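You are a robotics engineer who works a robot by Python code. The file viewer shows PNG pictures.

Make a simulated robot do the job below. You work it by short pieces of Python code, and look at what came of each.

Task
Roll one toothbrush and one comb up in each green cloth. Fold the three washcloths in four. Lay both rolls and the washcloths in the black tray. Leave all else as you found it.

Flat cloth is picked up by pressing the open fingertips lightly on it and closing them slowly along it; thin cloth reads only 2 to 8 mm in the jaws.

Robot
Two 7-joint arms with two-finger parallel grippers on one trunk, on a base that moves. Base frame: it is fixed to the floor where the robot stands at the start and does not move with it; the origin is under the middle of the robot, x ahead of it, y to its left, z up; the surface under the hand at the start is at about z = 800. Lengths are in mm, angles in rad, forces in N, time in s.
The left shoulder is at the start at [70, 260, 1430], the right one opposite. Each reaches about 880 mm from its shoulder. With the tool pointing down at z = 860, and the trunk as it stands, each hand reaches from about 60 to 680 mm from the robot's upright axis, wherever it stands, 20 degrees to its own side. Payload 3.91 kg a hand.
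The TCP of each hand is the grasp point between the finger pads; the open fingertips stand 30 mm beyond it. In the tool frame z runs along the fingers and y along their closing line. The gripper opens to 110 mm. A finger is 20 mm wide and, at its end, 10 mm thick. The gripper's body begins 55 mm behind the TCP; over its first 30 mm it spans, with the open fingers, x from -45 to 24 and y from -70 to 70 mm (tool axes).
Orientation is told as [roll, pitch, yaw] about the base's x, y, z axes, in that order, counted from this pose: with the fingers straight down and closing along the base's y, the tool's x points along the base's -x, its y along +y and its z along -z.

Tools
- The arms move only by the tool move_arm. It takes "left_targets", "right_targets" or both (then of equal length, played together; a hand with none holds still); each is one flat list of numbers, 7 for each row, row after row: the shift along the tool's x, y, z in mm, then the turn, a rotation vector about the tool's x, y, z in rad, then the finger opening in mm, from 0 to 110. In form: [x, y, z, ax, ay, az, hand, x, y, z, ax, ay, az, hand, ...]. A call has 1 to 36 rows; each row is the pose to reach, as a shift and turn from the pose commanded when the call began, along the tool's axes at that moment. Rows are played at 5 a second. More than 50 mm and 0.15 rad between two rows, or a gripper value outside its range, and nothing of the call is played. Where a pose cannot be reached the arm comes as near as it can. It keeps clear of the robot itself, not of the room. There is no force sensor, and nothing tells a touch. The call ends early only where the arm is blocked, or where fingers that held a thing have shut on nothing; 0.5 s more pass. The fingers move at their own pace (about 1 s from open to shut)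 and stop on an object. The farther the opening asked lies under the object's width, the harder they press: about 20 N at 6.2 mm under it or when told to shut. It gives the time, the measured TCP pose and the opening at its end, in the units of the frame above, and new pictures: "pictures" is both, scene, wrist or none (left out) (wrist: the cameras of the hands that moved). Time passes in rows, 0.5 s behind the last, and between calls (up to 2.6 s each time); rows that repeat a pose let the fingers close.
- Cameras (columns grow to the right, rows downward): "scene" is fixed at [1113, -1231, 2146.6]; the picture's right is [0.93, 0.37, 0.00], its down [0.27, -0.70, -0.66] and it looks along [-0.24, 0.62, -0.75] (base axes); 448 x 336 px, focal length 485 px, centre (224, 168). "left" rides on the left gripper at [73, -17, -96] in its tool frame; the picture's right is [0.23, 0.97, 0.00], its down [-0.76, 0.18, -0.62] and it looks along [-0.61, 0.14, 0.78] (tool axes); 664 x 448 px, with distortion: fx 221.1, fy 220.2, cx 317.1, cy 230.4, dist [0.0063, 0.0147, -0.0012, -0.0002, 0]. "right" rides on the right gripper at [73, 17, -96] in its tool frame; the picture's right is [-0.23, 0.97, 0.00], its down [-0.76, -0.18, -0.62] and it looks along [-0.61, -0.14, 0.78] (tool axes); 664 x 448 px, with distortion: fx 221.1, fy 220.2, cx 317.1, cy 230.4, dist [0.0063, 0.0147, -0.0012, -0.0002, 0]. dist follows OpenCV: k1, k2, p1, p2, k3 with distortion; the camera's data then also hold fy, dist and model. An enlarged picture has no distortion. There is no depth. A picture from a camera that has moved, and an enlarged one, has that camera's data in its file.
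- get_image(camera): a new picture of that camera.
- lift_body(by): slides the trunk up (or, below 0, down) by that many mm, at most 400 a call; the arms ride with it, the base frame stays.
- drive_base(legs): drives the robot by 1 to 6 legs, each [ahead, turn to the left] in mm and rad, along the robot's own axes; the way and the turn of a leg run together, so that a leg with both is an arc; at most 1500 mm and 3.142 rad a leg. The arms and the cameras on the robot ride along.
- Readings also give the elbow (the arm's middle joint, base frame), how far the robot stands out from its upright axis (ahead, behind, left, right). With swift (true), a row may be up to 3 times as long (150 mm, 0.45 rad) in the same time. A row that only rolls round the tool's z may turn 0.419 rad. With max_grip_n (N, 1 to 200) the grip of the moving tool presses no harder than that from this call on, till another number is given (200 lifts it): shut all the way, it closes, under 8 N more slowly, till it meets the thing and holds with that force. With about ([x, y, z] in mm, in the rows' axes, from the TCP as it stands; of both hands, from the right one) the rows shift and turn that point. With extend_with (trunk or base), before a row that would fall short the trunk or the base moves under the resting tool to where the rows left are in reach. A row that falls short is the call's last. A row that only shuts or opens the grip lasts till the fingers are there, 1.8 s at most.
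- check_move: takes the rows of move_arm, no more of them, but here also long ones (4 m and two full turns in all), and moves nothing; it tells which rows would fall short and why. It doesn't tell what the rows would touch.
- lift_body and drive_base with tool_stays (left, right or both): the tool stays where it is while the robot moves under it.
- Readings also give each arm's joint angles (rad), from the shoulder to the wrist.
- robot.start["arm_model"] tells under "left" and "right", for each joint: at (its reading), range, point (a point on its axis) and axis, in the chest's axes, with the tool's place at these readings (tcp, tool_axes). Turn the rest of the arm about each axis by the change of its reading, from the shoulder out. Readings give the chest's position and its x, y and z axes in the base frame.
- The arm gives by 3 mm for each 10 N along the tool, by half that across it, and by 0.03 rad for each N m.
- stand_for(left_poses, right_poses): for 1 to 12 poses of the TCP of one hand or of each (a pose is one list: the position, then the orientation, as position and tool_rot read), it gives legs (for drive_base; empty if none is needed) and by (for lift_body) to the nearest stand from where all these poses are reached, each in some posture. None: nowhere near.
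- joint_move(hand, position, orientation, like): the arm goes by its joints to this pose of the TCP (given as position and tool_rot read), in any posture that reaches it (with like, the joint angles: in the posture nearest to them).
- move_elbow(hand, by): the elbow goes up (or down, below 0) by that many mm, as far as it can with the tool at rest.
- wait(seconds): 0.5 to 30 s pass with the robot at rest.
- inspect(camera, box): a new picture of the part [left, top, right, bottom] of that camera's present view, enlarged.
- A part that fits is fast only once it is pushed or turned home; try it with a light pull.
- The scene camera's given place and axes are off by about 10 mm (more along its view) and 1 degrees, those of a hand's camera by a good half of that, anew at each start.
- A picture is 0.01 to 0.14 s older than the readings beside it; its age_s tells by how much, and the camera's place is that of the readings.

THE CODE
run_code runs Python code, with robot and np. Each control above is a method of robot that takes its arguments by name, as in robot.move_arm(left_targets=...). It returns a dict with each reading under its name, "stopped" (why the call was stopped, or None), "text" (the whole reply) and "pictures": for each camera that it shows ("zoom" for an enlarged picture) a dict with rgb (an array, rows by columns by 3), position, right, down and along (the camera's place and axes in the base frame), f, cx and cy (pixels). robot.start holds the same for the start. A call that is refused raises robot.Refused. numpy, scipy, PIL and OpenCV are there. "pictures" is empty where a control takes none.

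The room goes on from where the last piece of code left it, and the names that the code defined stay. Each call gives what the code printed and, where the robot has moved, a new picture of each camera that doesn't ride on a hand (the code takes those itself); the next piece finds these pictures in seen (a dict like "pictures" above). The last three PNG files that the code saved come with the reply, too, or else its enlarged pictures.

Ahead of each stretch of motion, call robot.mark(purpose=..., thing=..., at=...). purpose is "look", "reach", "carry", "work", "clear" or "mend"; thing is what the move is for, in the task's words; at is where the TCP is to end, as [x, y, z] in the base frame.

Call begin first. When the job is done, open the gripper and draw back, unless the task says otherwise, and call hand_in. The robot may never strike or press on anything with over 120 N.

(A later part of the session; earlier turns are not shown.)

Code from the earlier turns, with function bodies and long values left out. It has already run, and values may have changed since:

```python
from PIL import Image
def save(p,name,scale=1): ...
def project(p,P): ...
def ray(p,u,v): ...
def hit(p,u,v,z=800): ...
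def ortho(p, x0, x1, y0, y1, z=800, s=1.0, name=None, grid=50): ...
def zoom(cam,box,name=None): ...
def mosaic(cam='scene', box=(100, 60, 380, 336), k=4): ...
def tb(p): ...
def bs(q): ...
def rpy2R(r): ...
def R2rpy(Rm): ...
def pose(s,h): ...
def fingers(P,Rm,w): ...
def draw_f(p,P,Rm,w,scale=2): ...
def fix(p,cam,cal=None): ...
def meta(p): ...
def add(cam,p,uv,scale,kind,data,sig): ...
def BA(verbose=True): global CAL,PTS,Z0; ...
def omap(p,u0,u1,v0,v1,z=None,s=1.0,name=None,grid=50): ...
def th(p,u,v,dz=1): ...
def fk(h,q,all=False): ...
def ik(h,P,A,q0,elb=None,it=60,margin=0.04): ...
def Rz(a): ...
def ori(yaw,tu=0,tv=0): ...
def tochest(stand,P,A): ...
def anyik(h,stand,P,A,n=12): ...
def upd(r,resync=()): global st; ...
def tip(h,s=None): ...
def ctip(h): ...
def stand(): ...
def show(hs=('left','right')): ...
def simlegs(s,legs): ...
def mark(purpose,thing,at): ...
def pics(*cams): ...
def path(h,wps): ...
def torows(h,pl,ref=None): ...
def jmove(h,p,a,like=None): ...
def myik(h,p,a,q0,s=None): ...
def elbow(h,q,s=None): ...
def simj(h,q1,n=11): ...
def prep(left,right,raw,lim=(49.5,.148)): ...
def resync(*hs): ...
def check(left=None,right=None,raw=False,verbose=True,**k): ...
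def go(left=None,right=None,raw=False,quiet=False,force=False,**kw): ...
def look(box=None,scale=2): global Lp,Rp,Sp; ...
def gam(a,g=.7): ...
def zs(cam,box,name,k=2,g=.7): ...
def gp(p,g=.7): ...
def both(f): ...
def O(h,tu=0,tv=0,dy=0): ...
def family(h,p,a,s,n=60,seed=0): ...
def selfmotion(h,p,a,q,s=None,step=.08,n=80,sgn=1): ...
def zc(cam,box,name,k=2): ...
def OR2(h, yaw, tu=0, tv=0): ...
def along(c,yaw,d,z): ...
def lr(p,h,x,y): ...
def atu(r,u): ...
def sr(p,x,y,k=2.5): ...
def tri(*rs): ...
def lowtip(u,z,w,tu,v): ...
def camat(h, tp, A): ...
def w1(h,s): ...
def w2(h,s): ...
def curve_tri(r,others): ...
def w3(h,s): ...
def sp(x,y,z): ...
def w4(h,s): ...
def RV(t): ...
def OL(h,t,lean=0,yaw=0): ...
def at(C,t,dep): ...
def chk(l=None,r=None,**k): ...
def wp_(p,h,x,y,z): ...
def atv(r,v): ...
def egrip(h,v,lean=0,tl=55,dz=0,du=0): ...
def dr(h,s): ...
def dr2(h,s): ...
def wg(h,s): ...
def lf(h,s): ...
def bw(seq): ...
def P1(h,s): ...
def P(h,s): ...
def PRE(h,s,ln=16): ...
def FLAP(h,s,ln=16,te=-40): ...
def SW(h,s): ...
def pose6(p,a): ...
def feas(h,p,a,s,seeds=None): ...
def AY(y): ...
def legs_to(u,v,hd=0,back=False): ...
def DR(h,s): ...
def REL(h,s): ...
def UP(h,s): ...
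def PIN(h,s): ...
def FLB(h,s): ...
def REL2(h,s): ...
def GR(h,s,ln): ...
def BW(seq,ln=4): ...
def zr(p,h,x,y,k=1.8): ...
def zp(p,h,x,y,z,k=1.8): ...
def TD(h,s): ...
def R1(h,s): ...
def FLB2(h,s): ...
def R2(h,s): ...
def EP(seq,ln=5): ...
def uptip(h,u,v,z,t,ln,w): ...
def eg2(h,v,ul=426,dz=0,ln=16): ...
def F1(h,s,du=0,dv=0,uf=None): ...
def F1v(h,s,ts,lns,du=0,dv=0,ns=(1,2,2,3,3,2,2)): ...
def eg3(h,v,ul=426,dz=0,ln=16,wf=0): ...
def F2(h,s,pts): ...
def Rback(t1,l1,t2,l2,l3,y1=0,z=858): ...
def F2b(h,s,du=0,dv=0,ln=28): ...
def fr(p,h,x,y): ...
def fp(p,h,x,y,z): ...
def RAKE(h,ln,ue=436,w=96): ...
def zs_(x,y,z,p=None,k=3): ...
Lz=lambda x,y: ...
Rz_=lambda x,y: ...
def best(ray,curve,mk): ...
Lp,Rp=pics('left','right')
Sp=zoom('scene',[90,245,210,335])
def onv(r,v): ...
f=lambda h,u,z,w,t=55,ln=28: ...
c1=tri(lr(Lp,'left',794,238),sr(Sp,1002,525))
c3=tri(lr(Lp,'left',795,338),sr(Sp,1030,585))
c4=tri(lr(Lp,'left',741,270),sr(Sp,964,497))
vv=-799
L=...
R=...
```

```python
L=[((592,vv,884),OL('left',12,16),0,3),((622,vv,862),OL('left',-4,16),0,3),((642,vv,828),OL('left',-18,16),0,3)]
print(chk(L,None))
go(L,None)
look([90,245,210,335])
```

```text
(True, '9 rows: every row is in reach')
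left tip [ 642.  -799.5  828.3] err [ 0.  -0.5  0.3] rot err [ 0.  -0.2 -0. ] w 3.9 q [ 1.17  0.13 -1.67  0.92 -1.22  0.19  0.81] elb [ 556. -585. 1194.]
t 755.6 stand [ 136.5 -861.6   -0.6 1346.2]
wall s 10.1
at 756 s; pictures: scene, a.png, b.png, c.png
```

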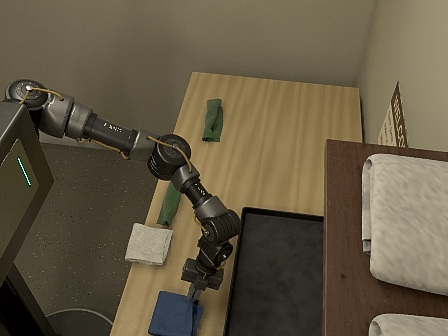

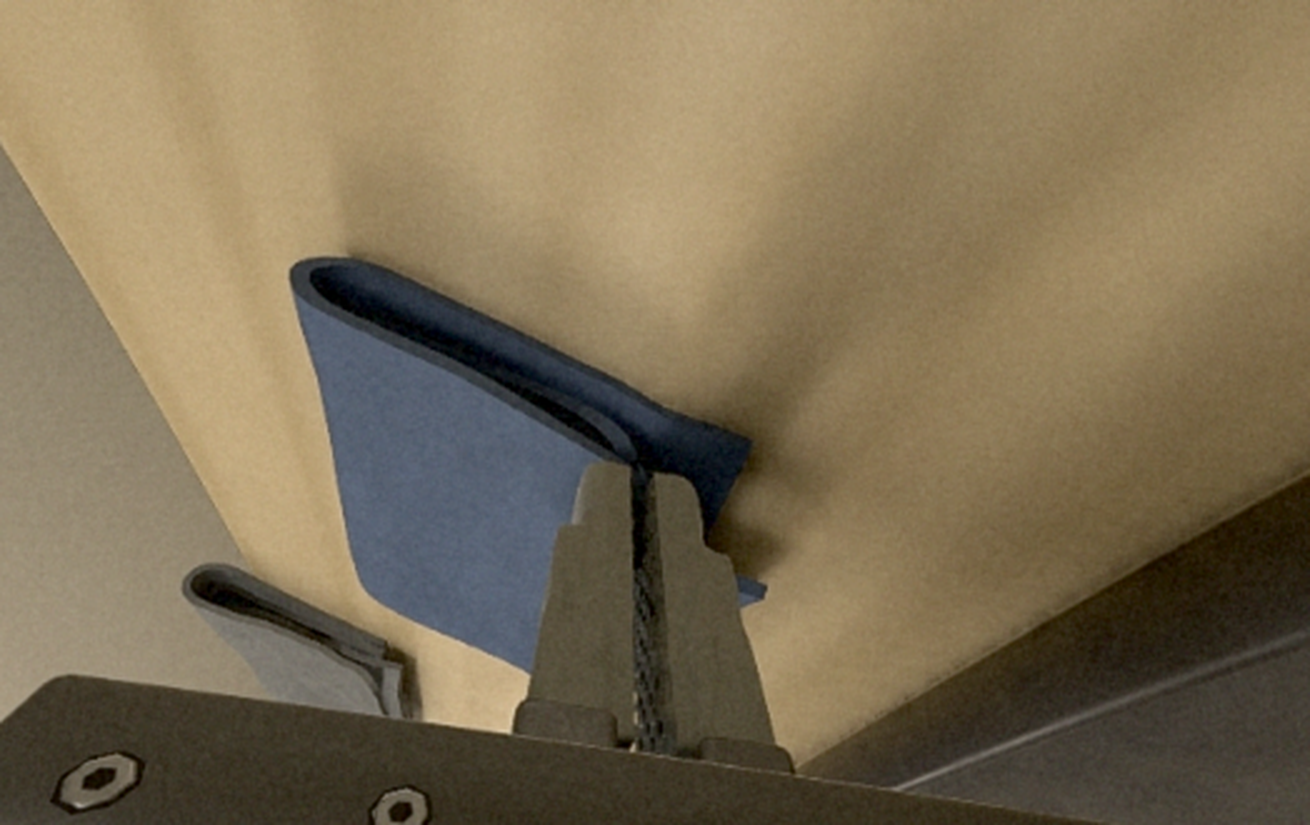

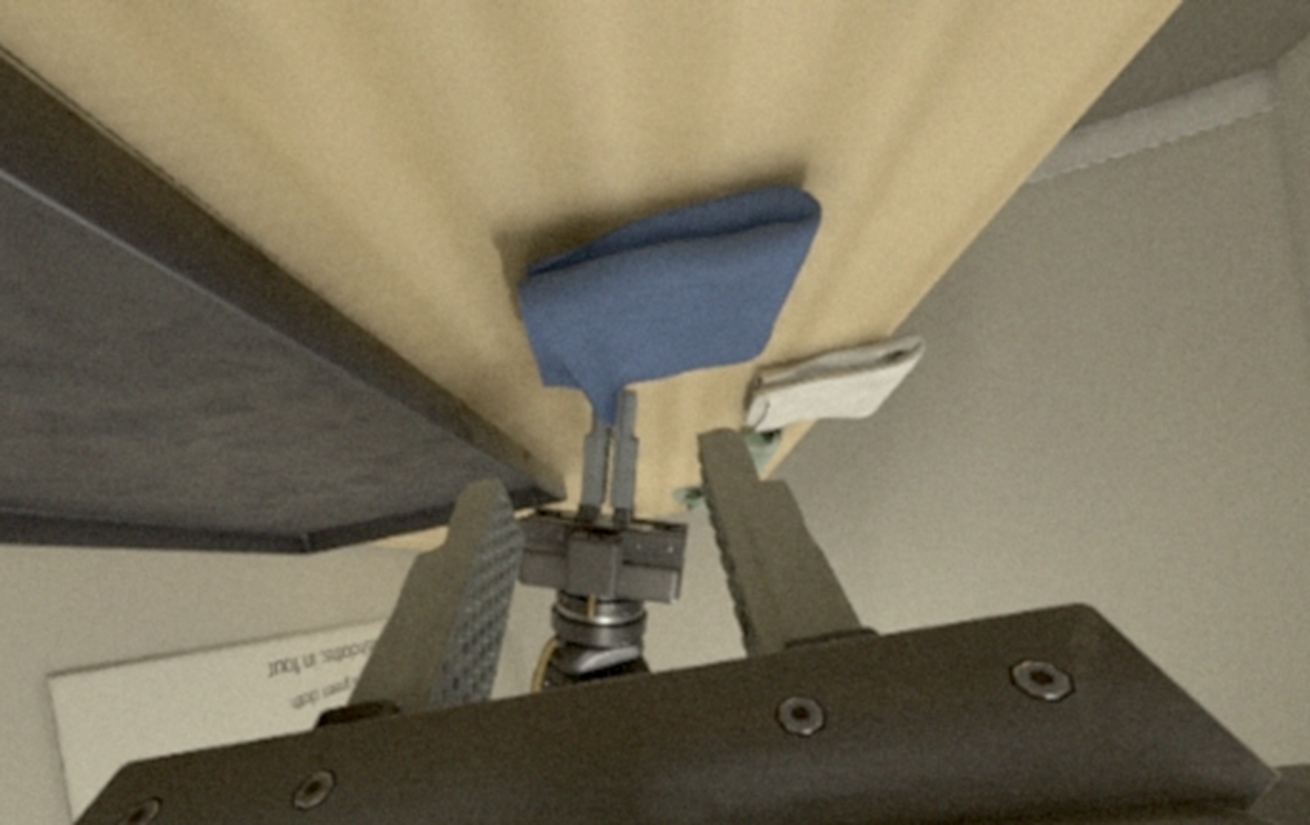

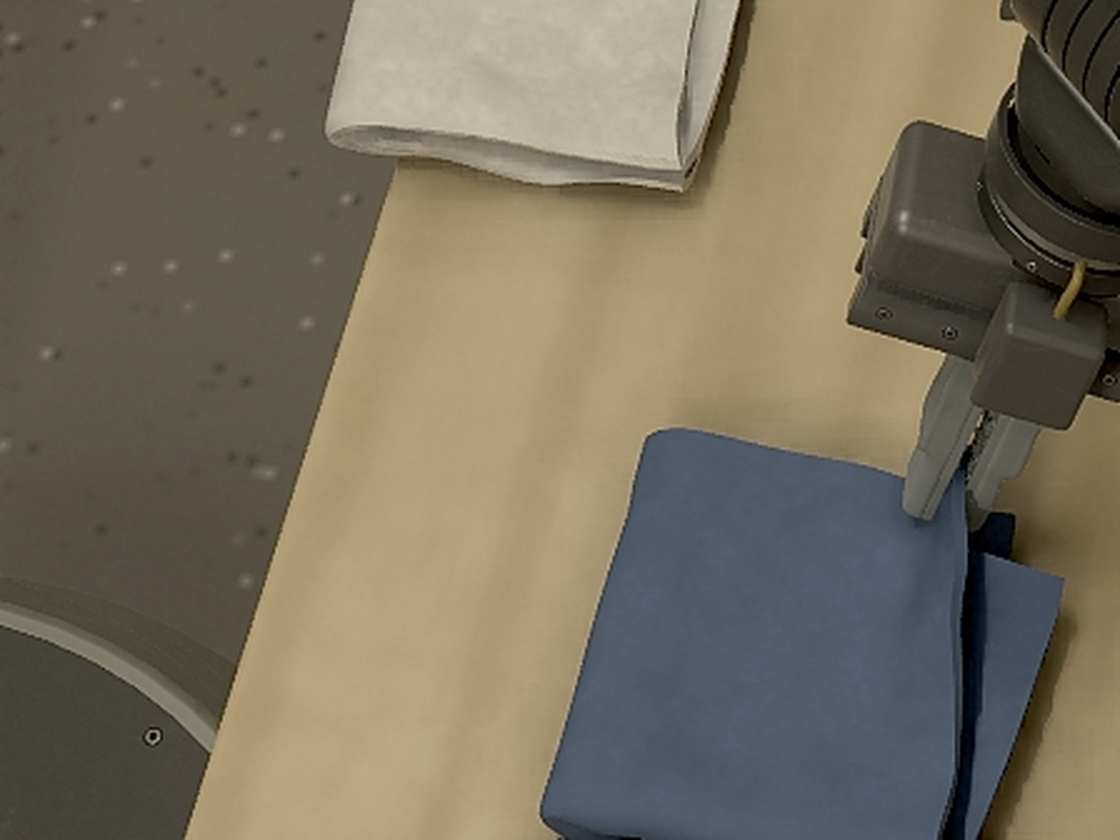

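```python
mark('mend','blue washcloth',(660,-790,1195))
L=[((615,-815,900),OL('left',5,22),0,4),((600,-825,1000),OL('left',15,28),0,4),((625,-810,1100),OL('left',22,30),0,4),((660,-790,1195),OL('left',25,30),0,6),((660,-790,1195),OL('left',25,30),0,1)]
R=[((640,-1010,935),OL('right',0,56),52,4),((645,-1015,945),OL('right',0,62),54,4),((650,-1015,955),OL('right',0,68),56,4),((655,-1010,965),OL('right',0,72),56,6),((655,-1010,965),OL('right',0,72),56,1)]
print(chk(L,R))
go(L,R)
zb=zs('scene',[120,190,260,335],'a.png',k=2.5)
Lp,Rp=pics('left','right')
Image.fromarray(gam(Lp['rgb'])).resize((1328,896),Image.LANCZOS).save('b.png')
Image.fromarray(gam(Rp['rgb'])).resize((1328,896),Image.LANCZOS).save('c.png')
```

```text
(True, '19 rows: every row is in reach')
left tip [ 659.7 -789.9 1194.7] err [-0.3  0.1 -0.3] rot err [-0.1 -0.1  0.1] w 3.9 q [ 1.67  0.61 -1.37  2.15 -1.2  -0.18  1.43] elb [ 536. -412. 1386.]
right tip [  654.1 -1010.    965.3] err [-0.9  0.   0.3] rot err [0.  0.  0.2] w 54.9 q [ 0.97  0.79 -1.48  1.42 -0.46  0.73  0.68] elb [  440. -1371.  1188.]
t 760.0 stand [ 135.9 -860.6   -0.6 1347.7]
wall s 17.4
at 762 s; pictures: scene, a.png, b.png, c.png
```

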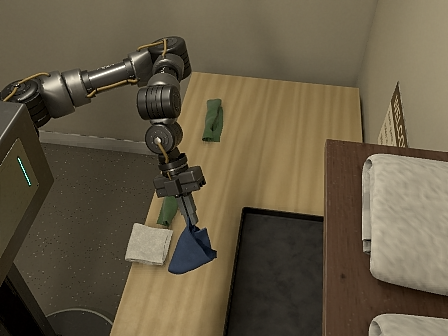

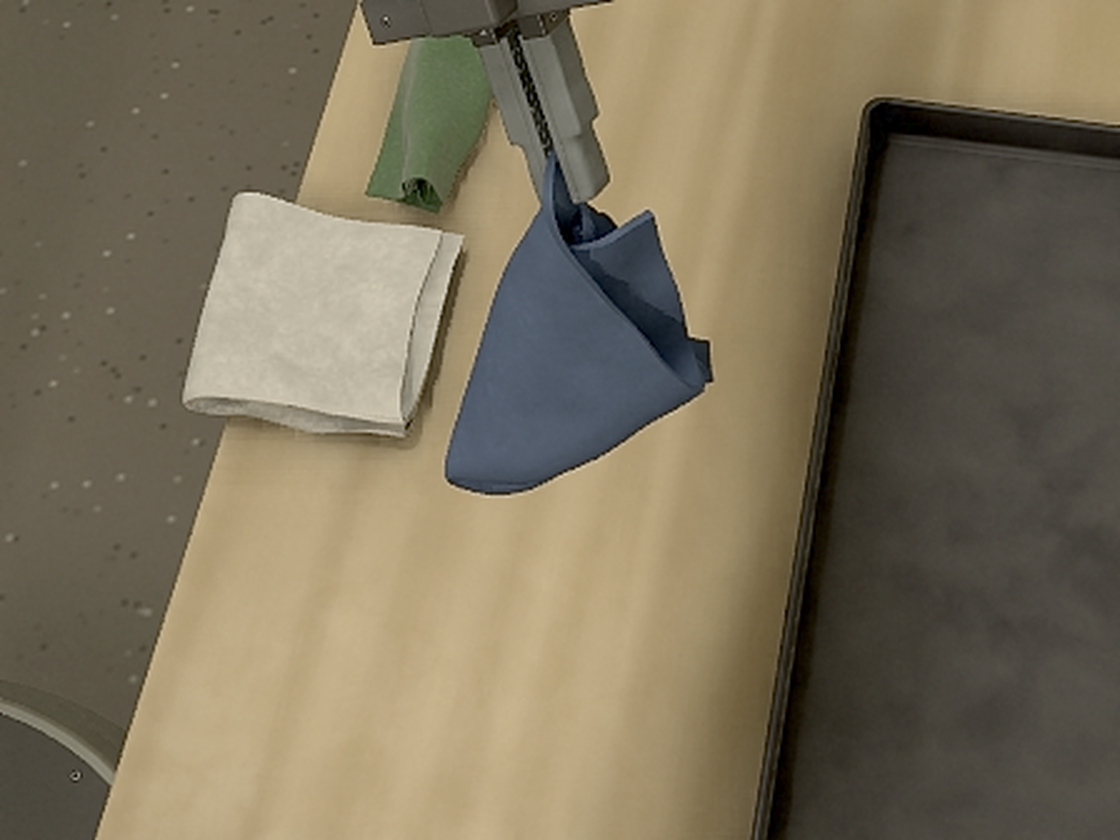

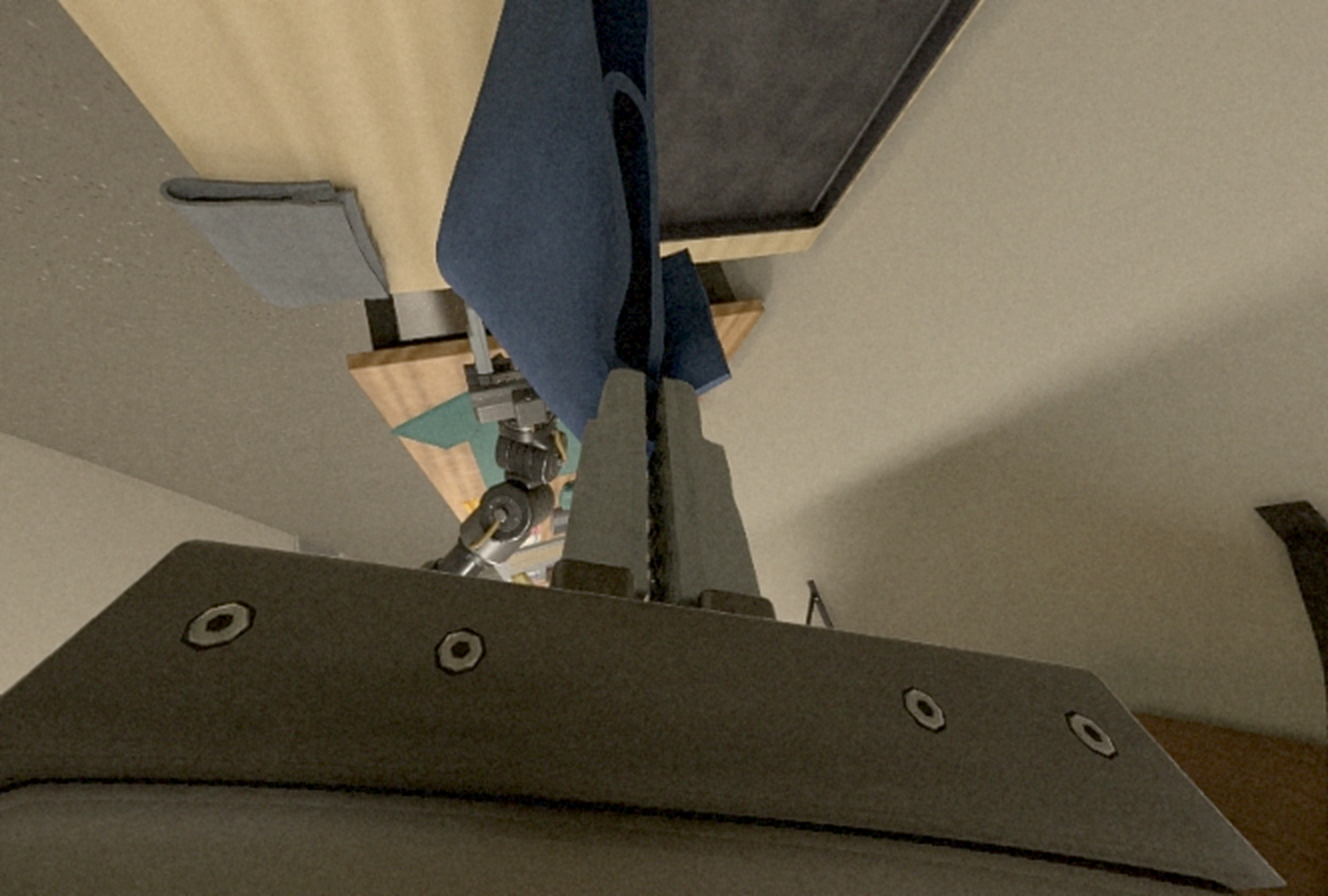

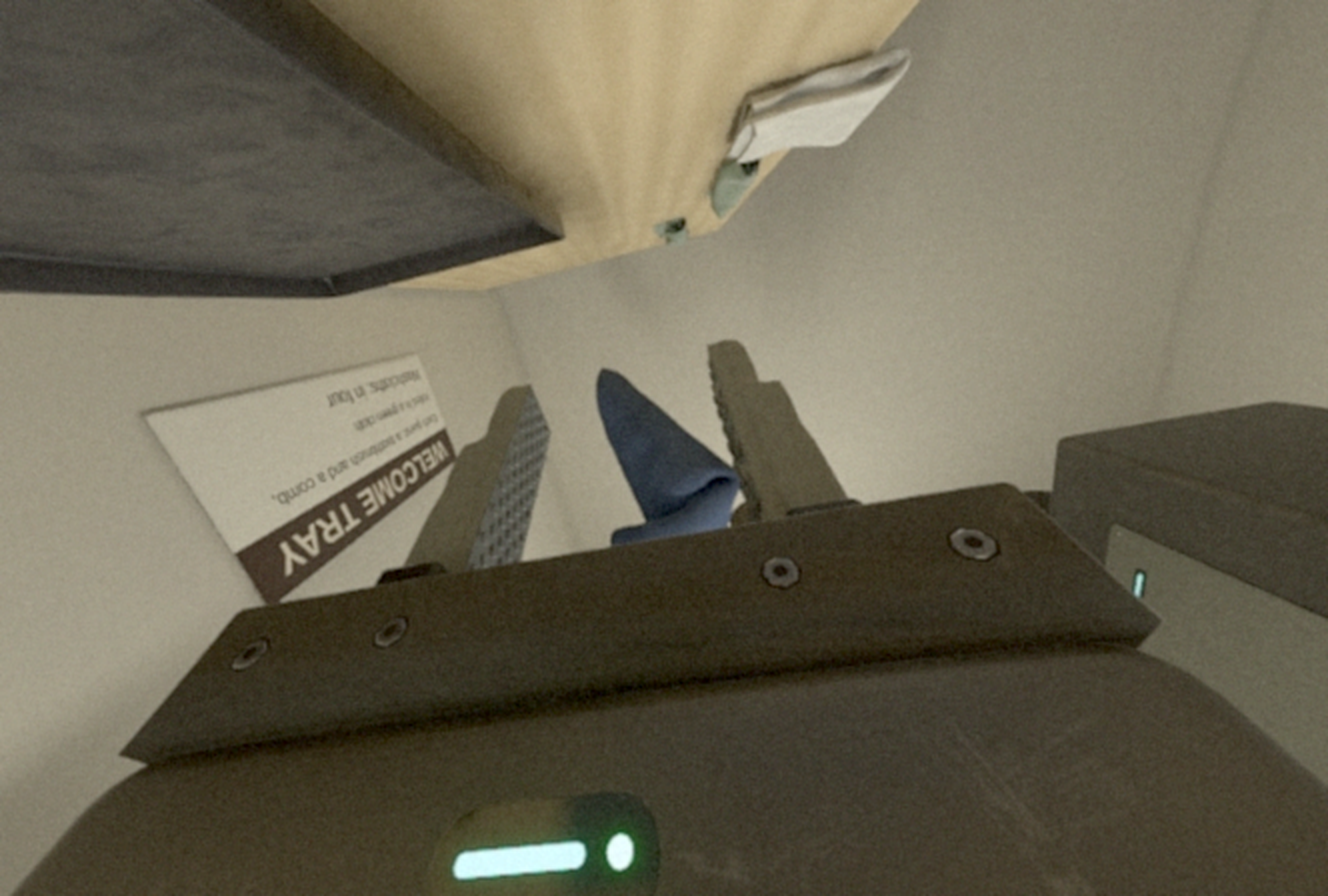

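```python
print('L3',tri(zr(zb,'scene',651,215,2.5),fr(Lp,'left',730,377)))
print('foldend',tri(zr(zb,'scene',711,380,2.5),fr(Lp,'left',688,252)))
print('centre',tri(zr(zb,'scene',447,478,2.5),fr(Lp,'left',438,262),fr(Rp,'right',738,480)))
zb2=zs('scene',[160,215,225,280],'a.png',k=2.5)
zl=zs('left',[230,0,420,220],'b.png',k=2)
zr_=zs('right',[270,170,400,280],'c.png',k=2)
```

```text
L3 (array([ 691.4, -789.9, 1189.8]), [0.6, 0.6])
foldend (array([ 718. , -817.7, 1110.9]), [3.4, 3.4])
centre (array([ 609. , -855.7, 1070. ]), [2.4, 2.1, 2.3])
at 763 s; pictures: a.png, b.png, c.png
```

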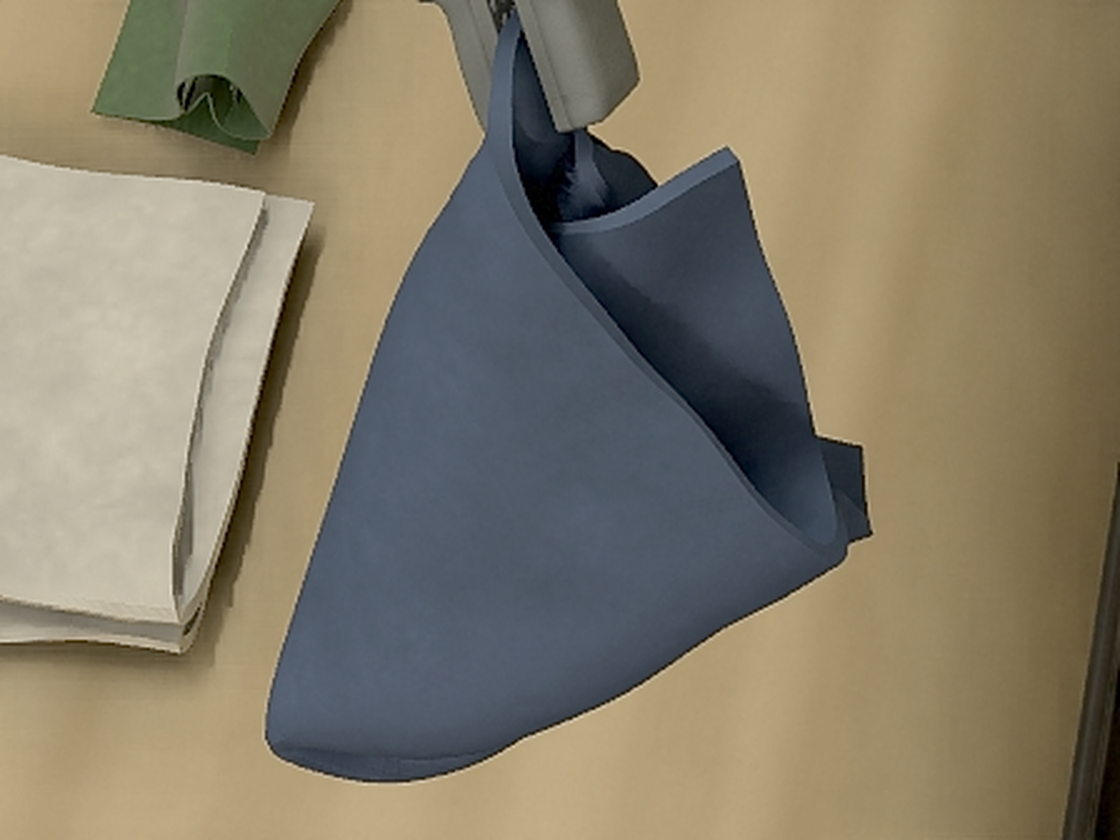

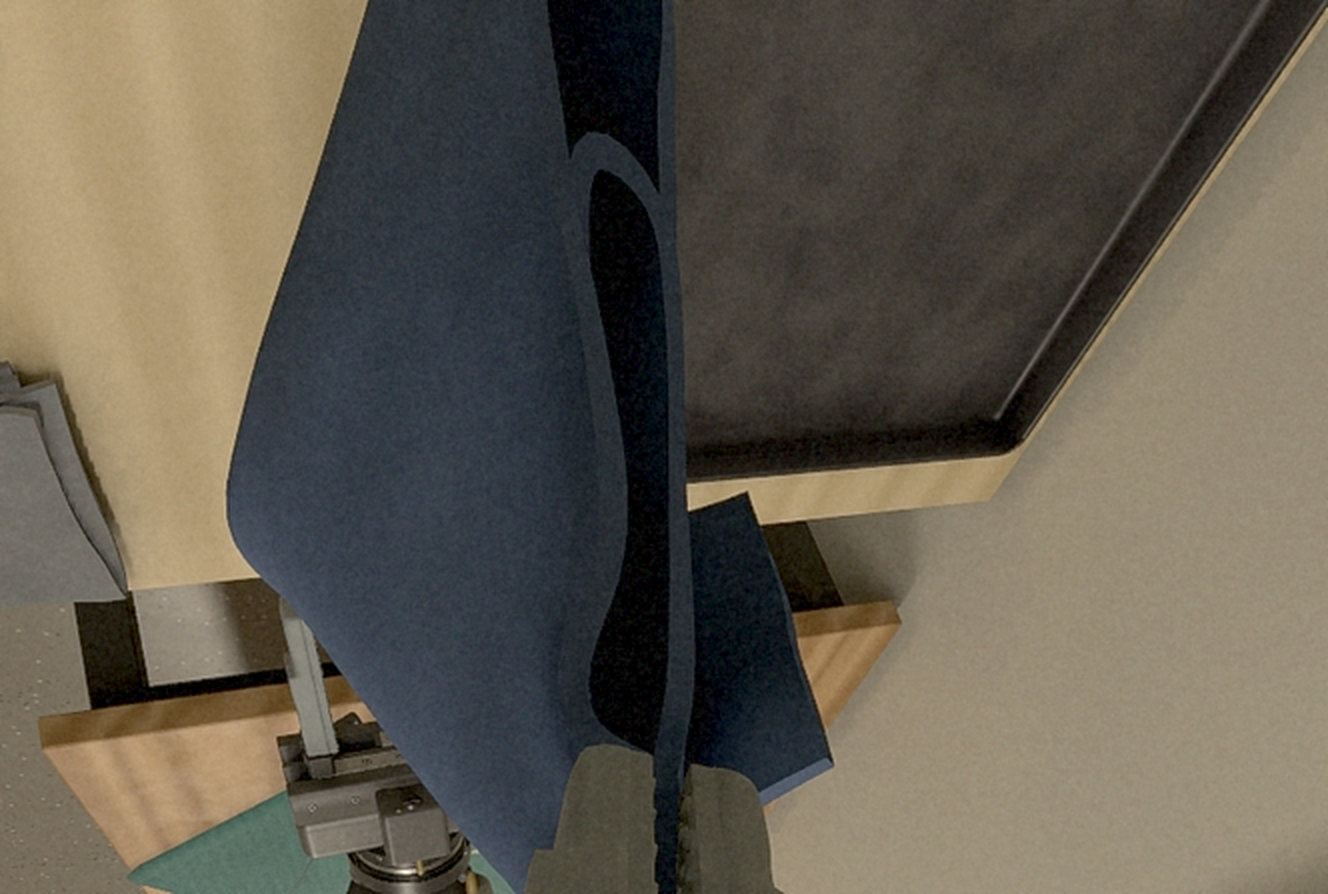

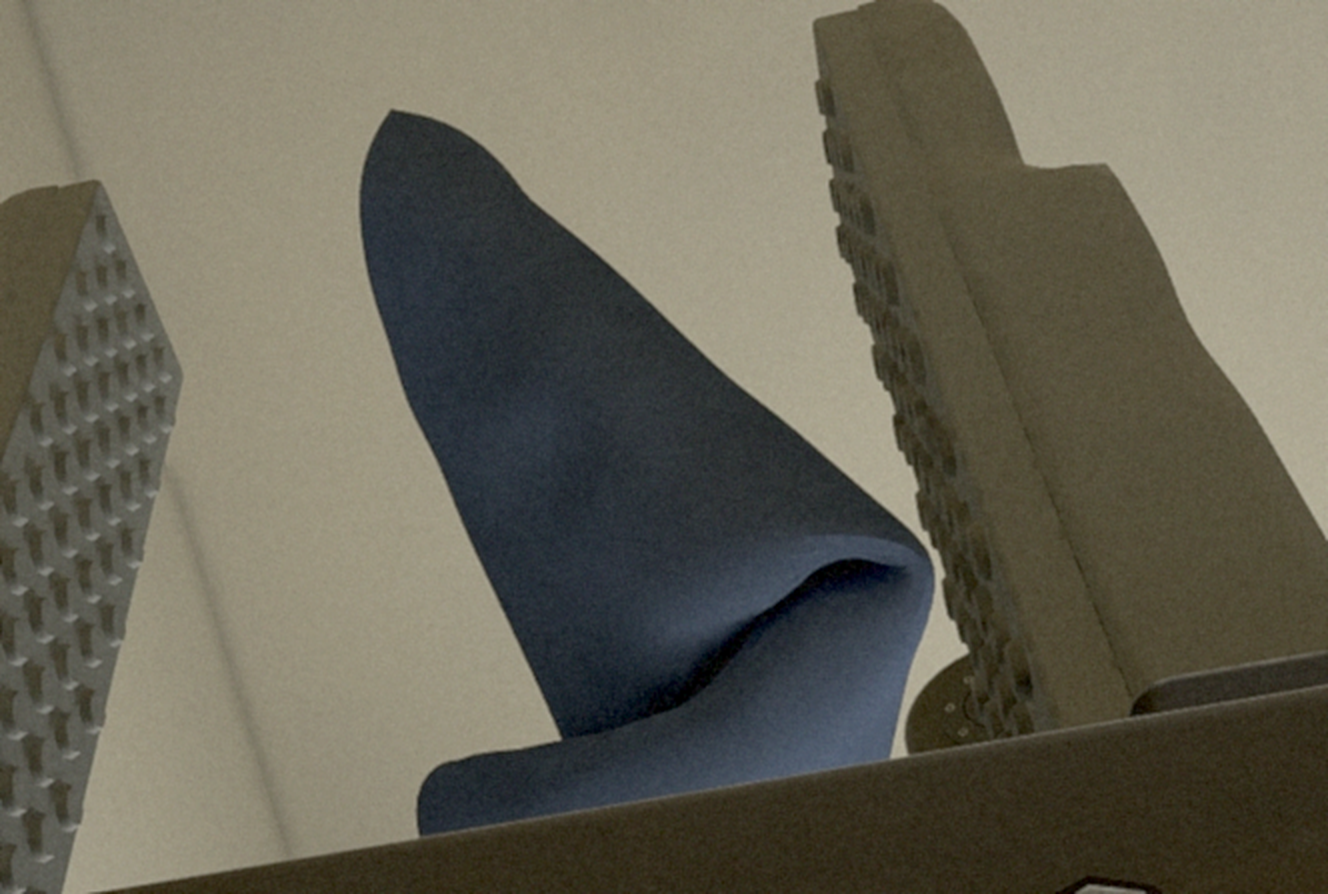

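```python
L=[((668,-775,1198),OL('left',25,30,-45),0,8),((675,-760,1200),OL('left',25,30,-88),0,8),((675,-760,1200),OL('left',25,30,-90),0,2)]
R=[((665,-950,1080),OL('right',0,78),44,8),((672,-868,1168),OL('right',0,84),34,8),((672,-862,1172),OL('right',0,85),34,2)]
print(chk(L,R))
mark('mend','blue washcloth',(672,-785,1175))
go(L,R)
zb=zs('scene',[165,190,245,270],'a.png',k=2.5)
Lp,Rp=pics('left','right')
Image.fromarray(gam(Lp['rgb'])).resize((1328,896),Image.LANCZOS).save('b.png')
Image.fromarray(gam(Rp['rgb'])).resize((1328,896),Image.LANCZOS).save('c.png')
```

```text
(True, '18 rows: every row is in reach')
left tip [ 674.9 -759.3 1200.1] err [-0.1  0.7  0.1] rot err [-0.1 -0.  -0.1] w 3.9 q [ 2.    0.16 -2.23  1.12 -1.19  1.3  -0.72] elb [ 561. -569. 1483.]
right tip [ 671.7 -861.6 1172.1] err [-0.3  0.4  0.1] rot err [-0.2  0.3  0.1] w 33.8 q [ 1.08  0.64 -1.23  1.72 -0.41  0.47  1.1 ] elb [  489. -1327.  1204.]
t 766.6 stand [ 136.1 -860.6   -0.6 1345.3]
wall s 14.9
at 769 s; pictures: scene, a.png, b.png, c.png
```

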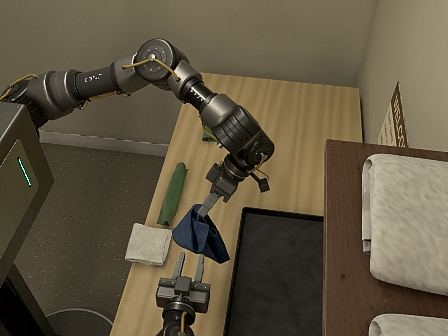

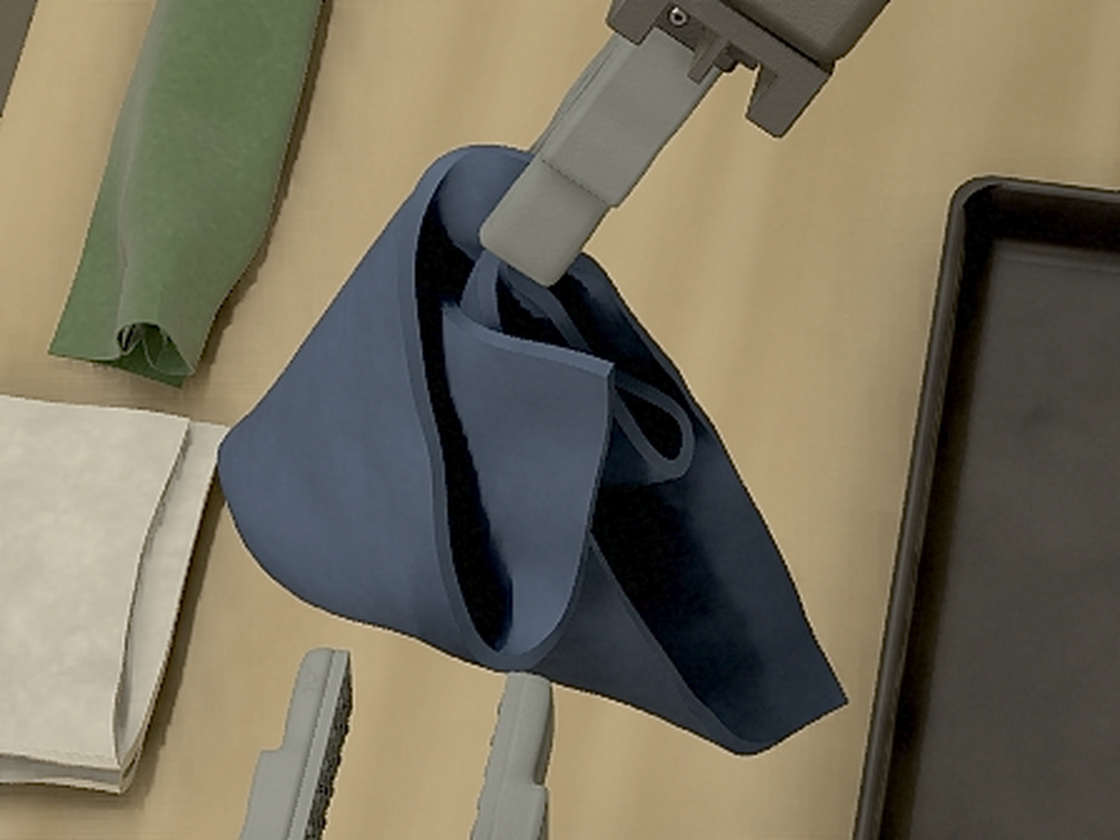

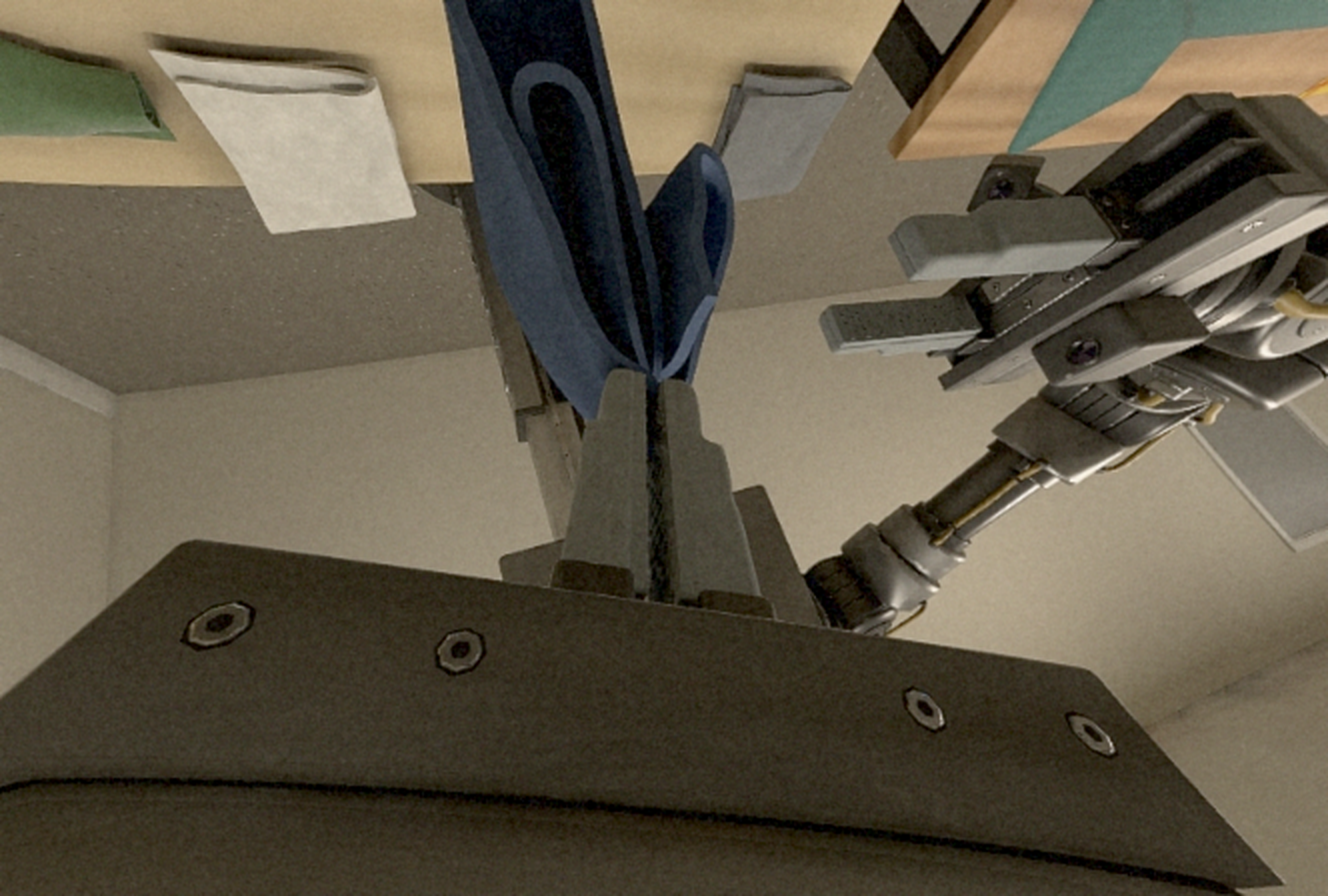

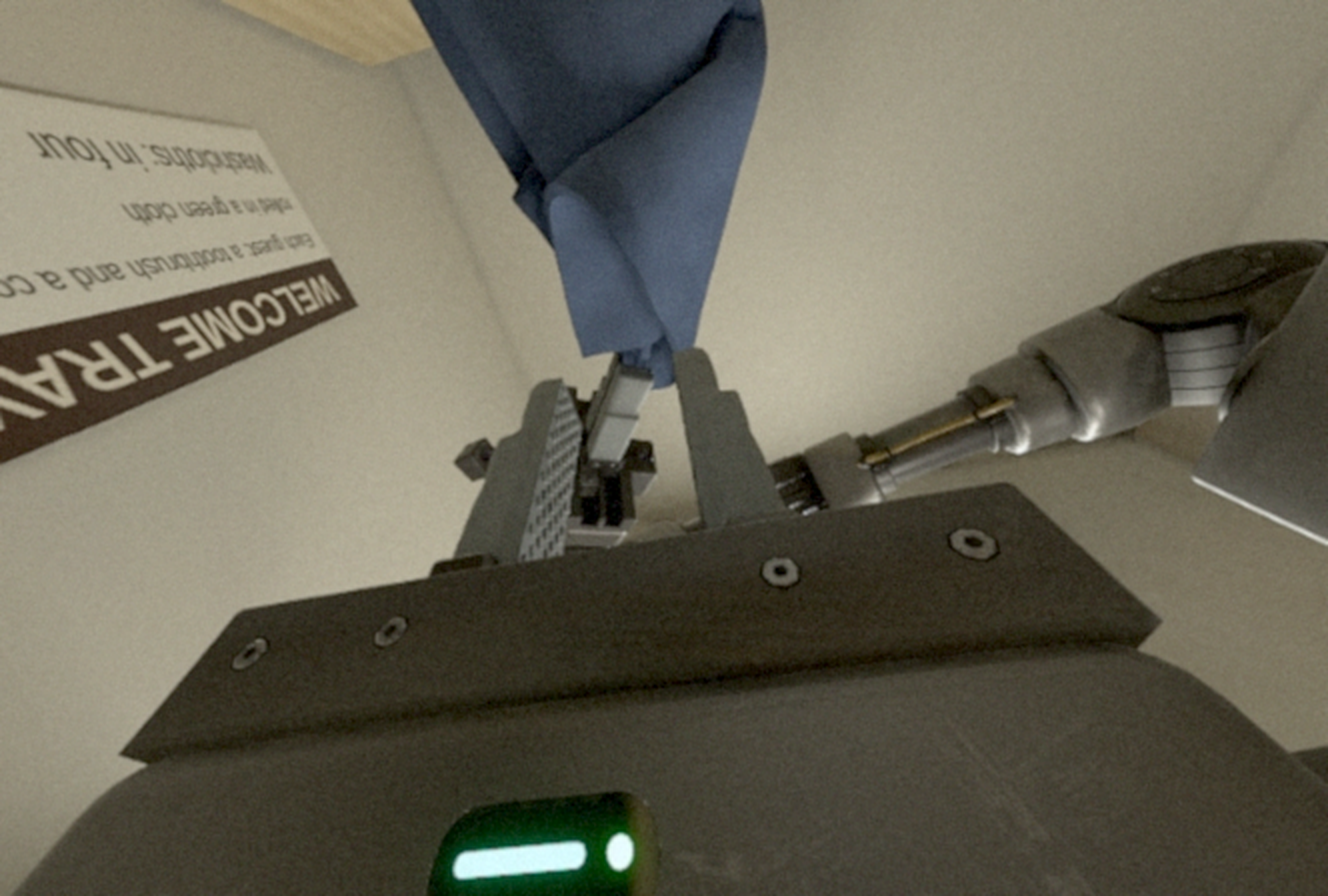

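```python
print('L3',tri(zr(zb,'scene',612,368,2.5),fr(Lp,'left',712,297),fr(Rp,'right',583,357)))
print('bend',tri(zr(zb,'scene',450,312,2.5),fr(Rp,'right',655,338)))
print('foldend',tri(zr(zb,'scene',510,668,2.5),fr(Lp,'left',702,145),fr(Rp,'right',552,190)))
o,d=zr(zb,'scene',846,702,2.5); print([(o+d*(z-o[2])/d[2]).round() for z in (950,1000,1050,1100)])
zl=zs('left',[250,20,430,210],'b.png',k=2)
zr_=zs('right',[230,60,400,210],'c.png',k=2)
```

```text
L3 (array([ 699.2, -777.2, 1183.8]), [1.2, 1.1, 1.9])
bend (array([ 660.9, -769.6, 1186.4]), [0.0, 0.0])
foldend (array([ 683.3, -811.3, 1109.3]), [4.2, 5.2, 5.0])
[array([ 752., -715.,  950.]), array([ 755., -746., 1000.]), array([ 757., -776., 1050.]), array([ 760., -807., 1100.])]
at 769 s; pictures: b.png, c.png
```

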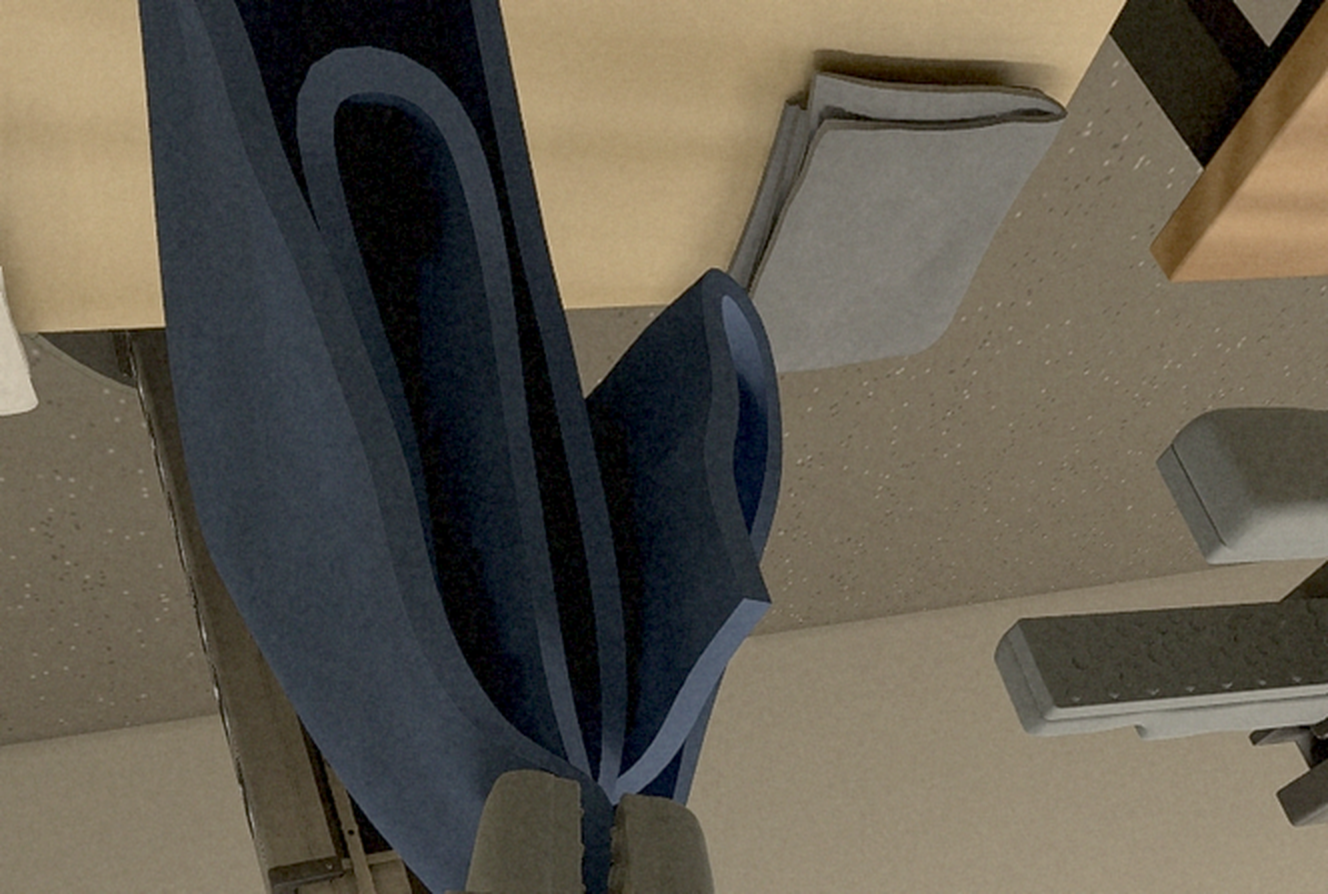

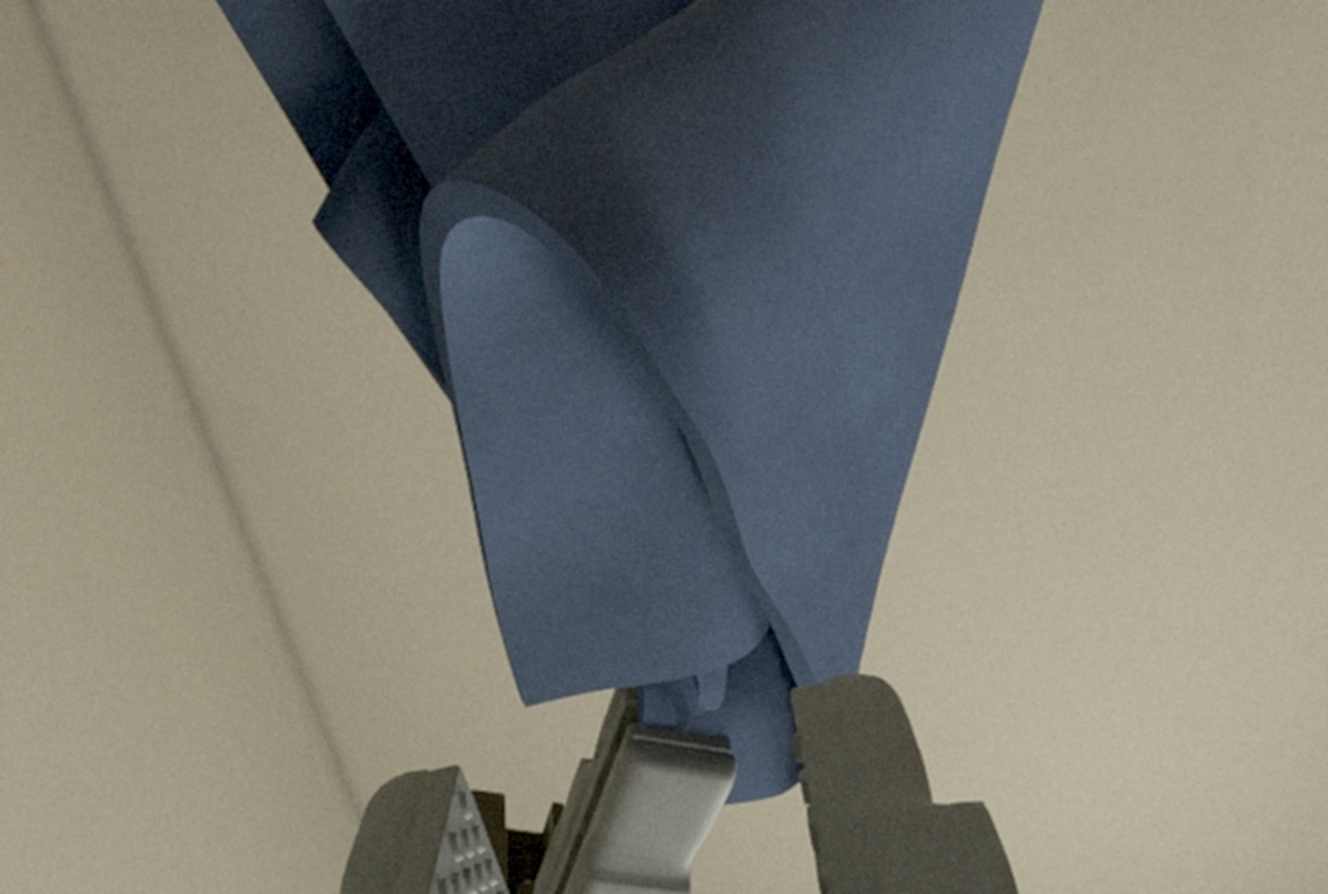

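```python
R=[((705,-868,1090),OL('right',0,85),38,3),((738,-850,1000),OL('right',0,85),42,4)]
print(chk(None,R))
mark('mend','blue washcloth',(750,-750,995))
go(None,R)
zb=zs('scene',[185,215,255,280],'a.png',k=2.5)
Lp,Rp=pics('left','right')
Image.fromarray(gam(Rp['rgb'])).resize((1328,896),Image.LANCZOS).save('c.png')
```

```text
(True, '7 rows: every row is in reach')
right tip [ 737.4 -849.4 1000. ] err [-0.6  0.6  0. ] rot err [0.1 0.3 0.2] w 40.8 q [ 1.    0.36 -1.43  1.02 -0.33  0.86  0.79] elb [  511. -1229.  1152.]
t 770.5 stand [ 136.3 -860.1   -0.6 1345.3]
wall s 7.6
at 772 s; pictures: scene, a.png, c.png
```

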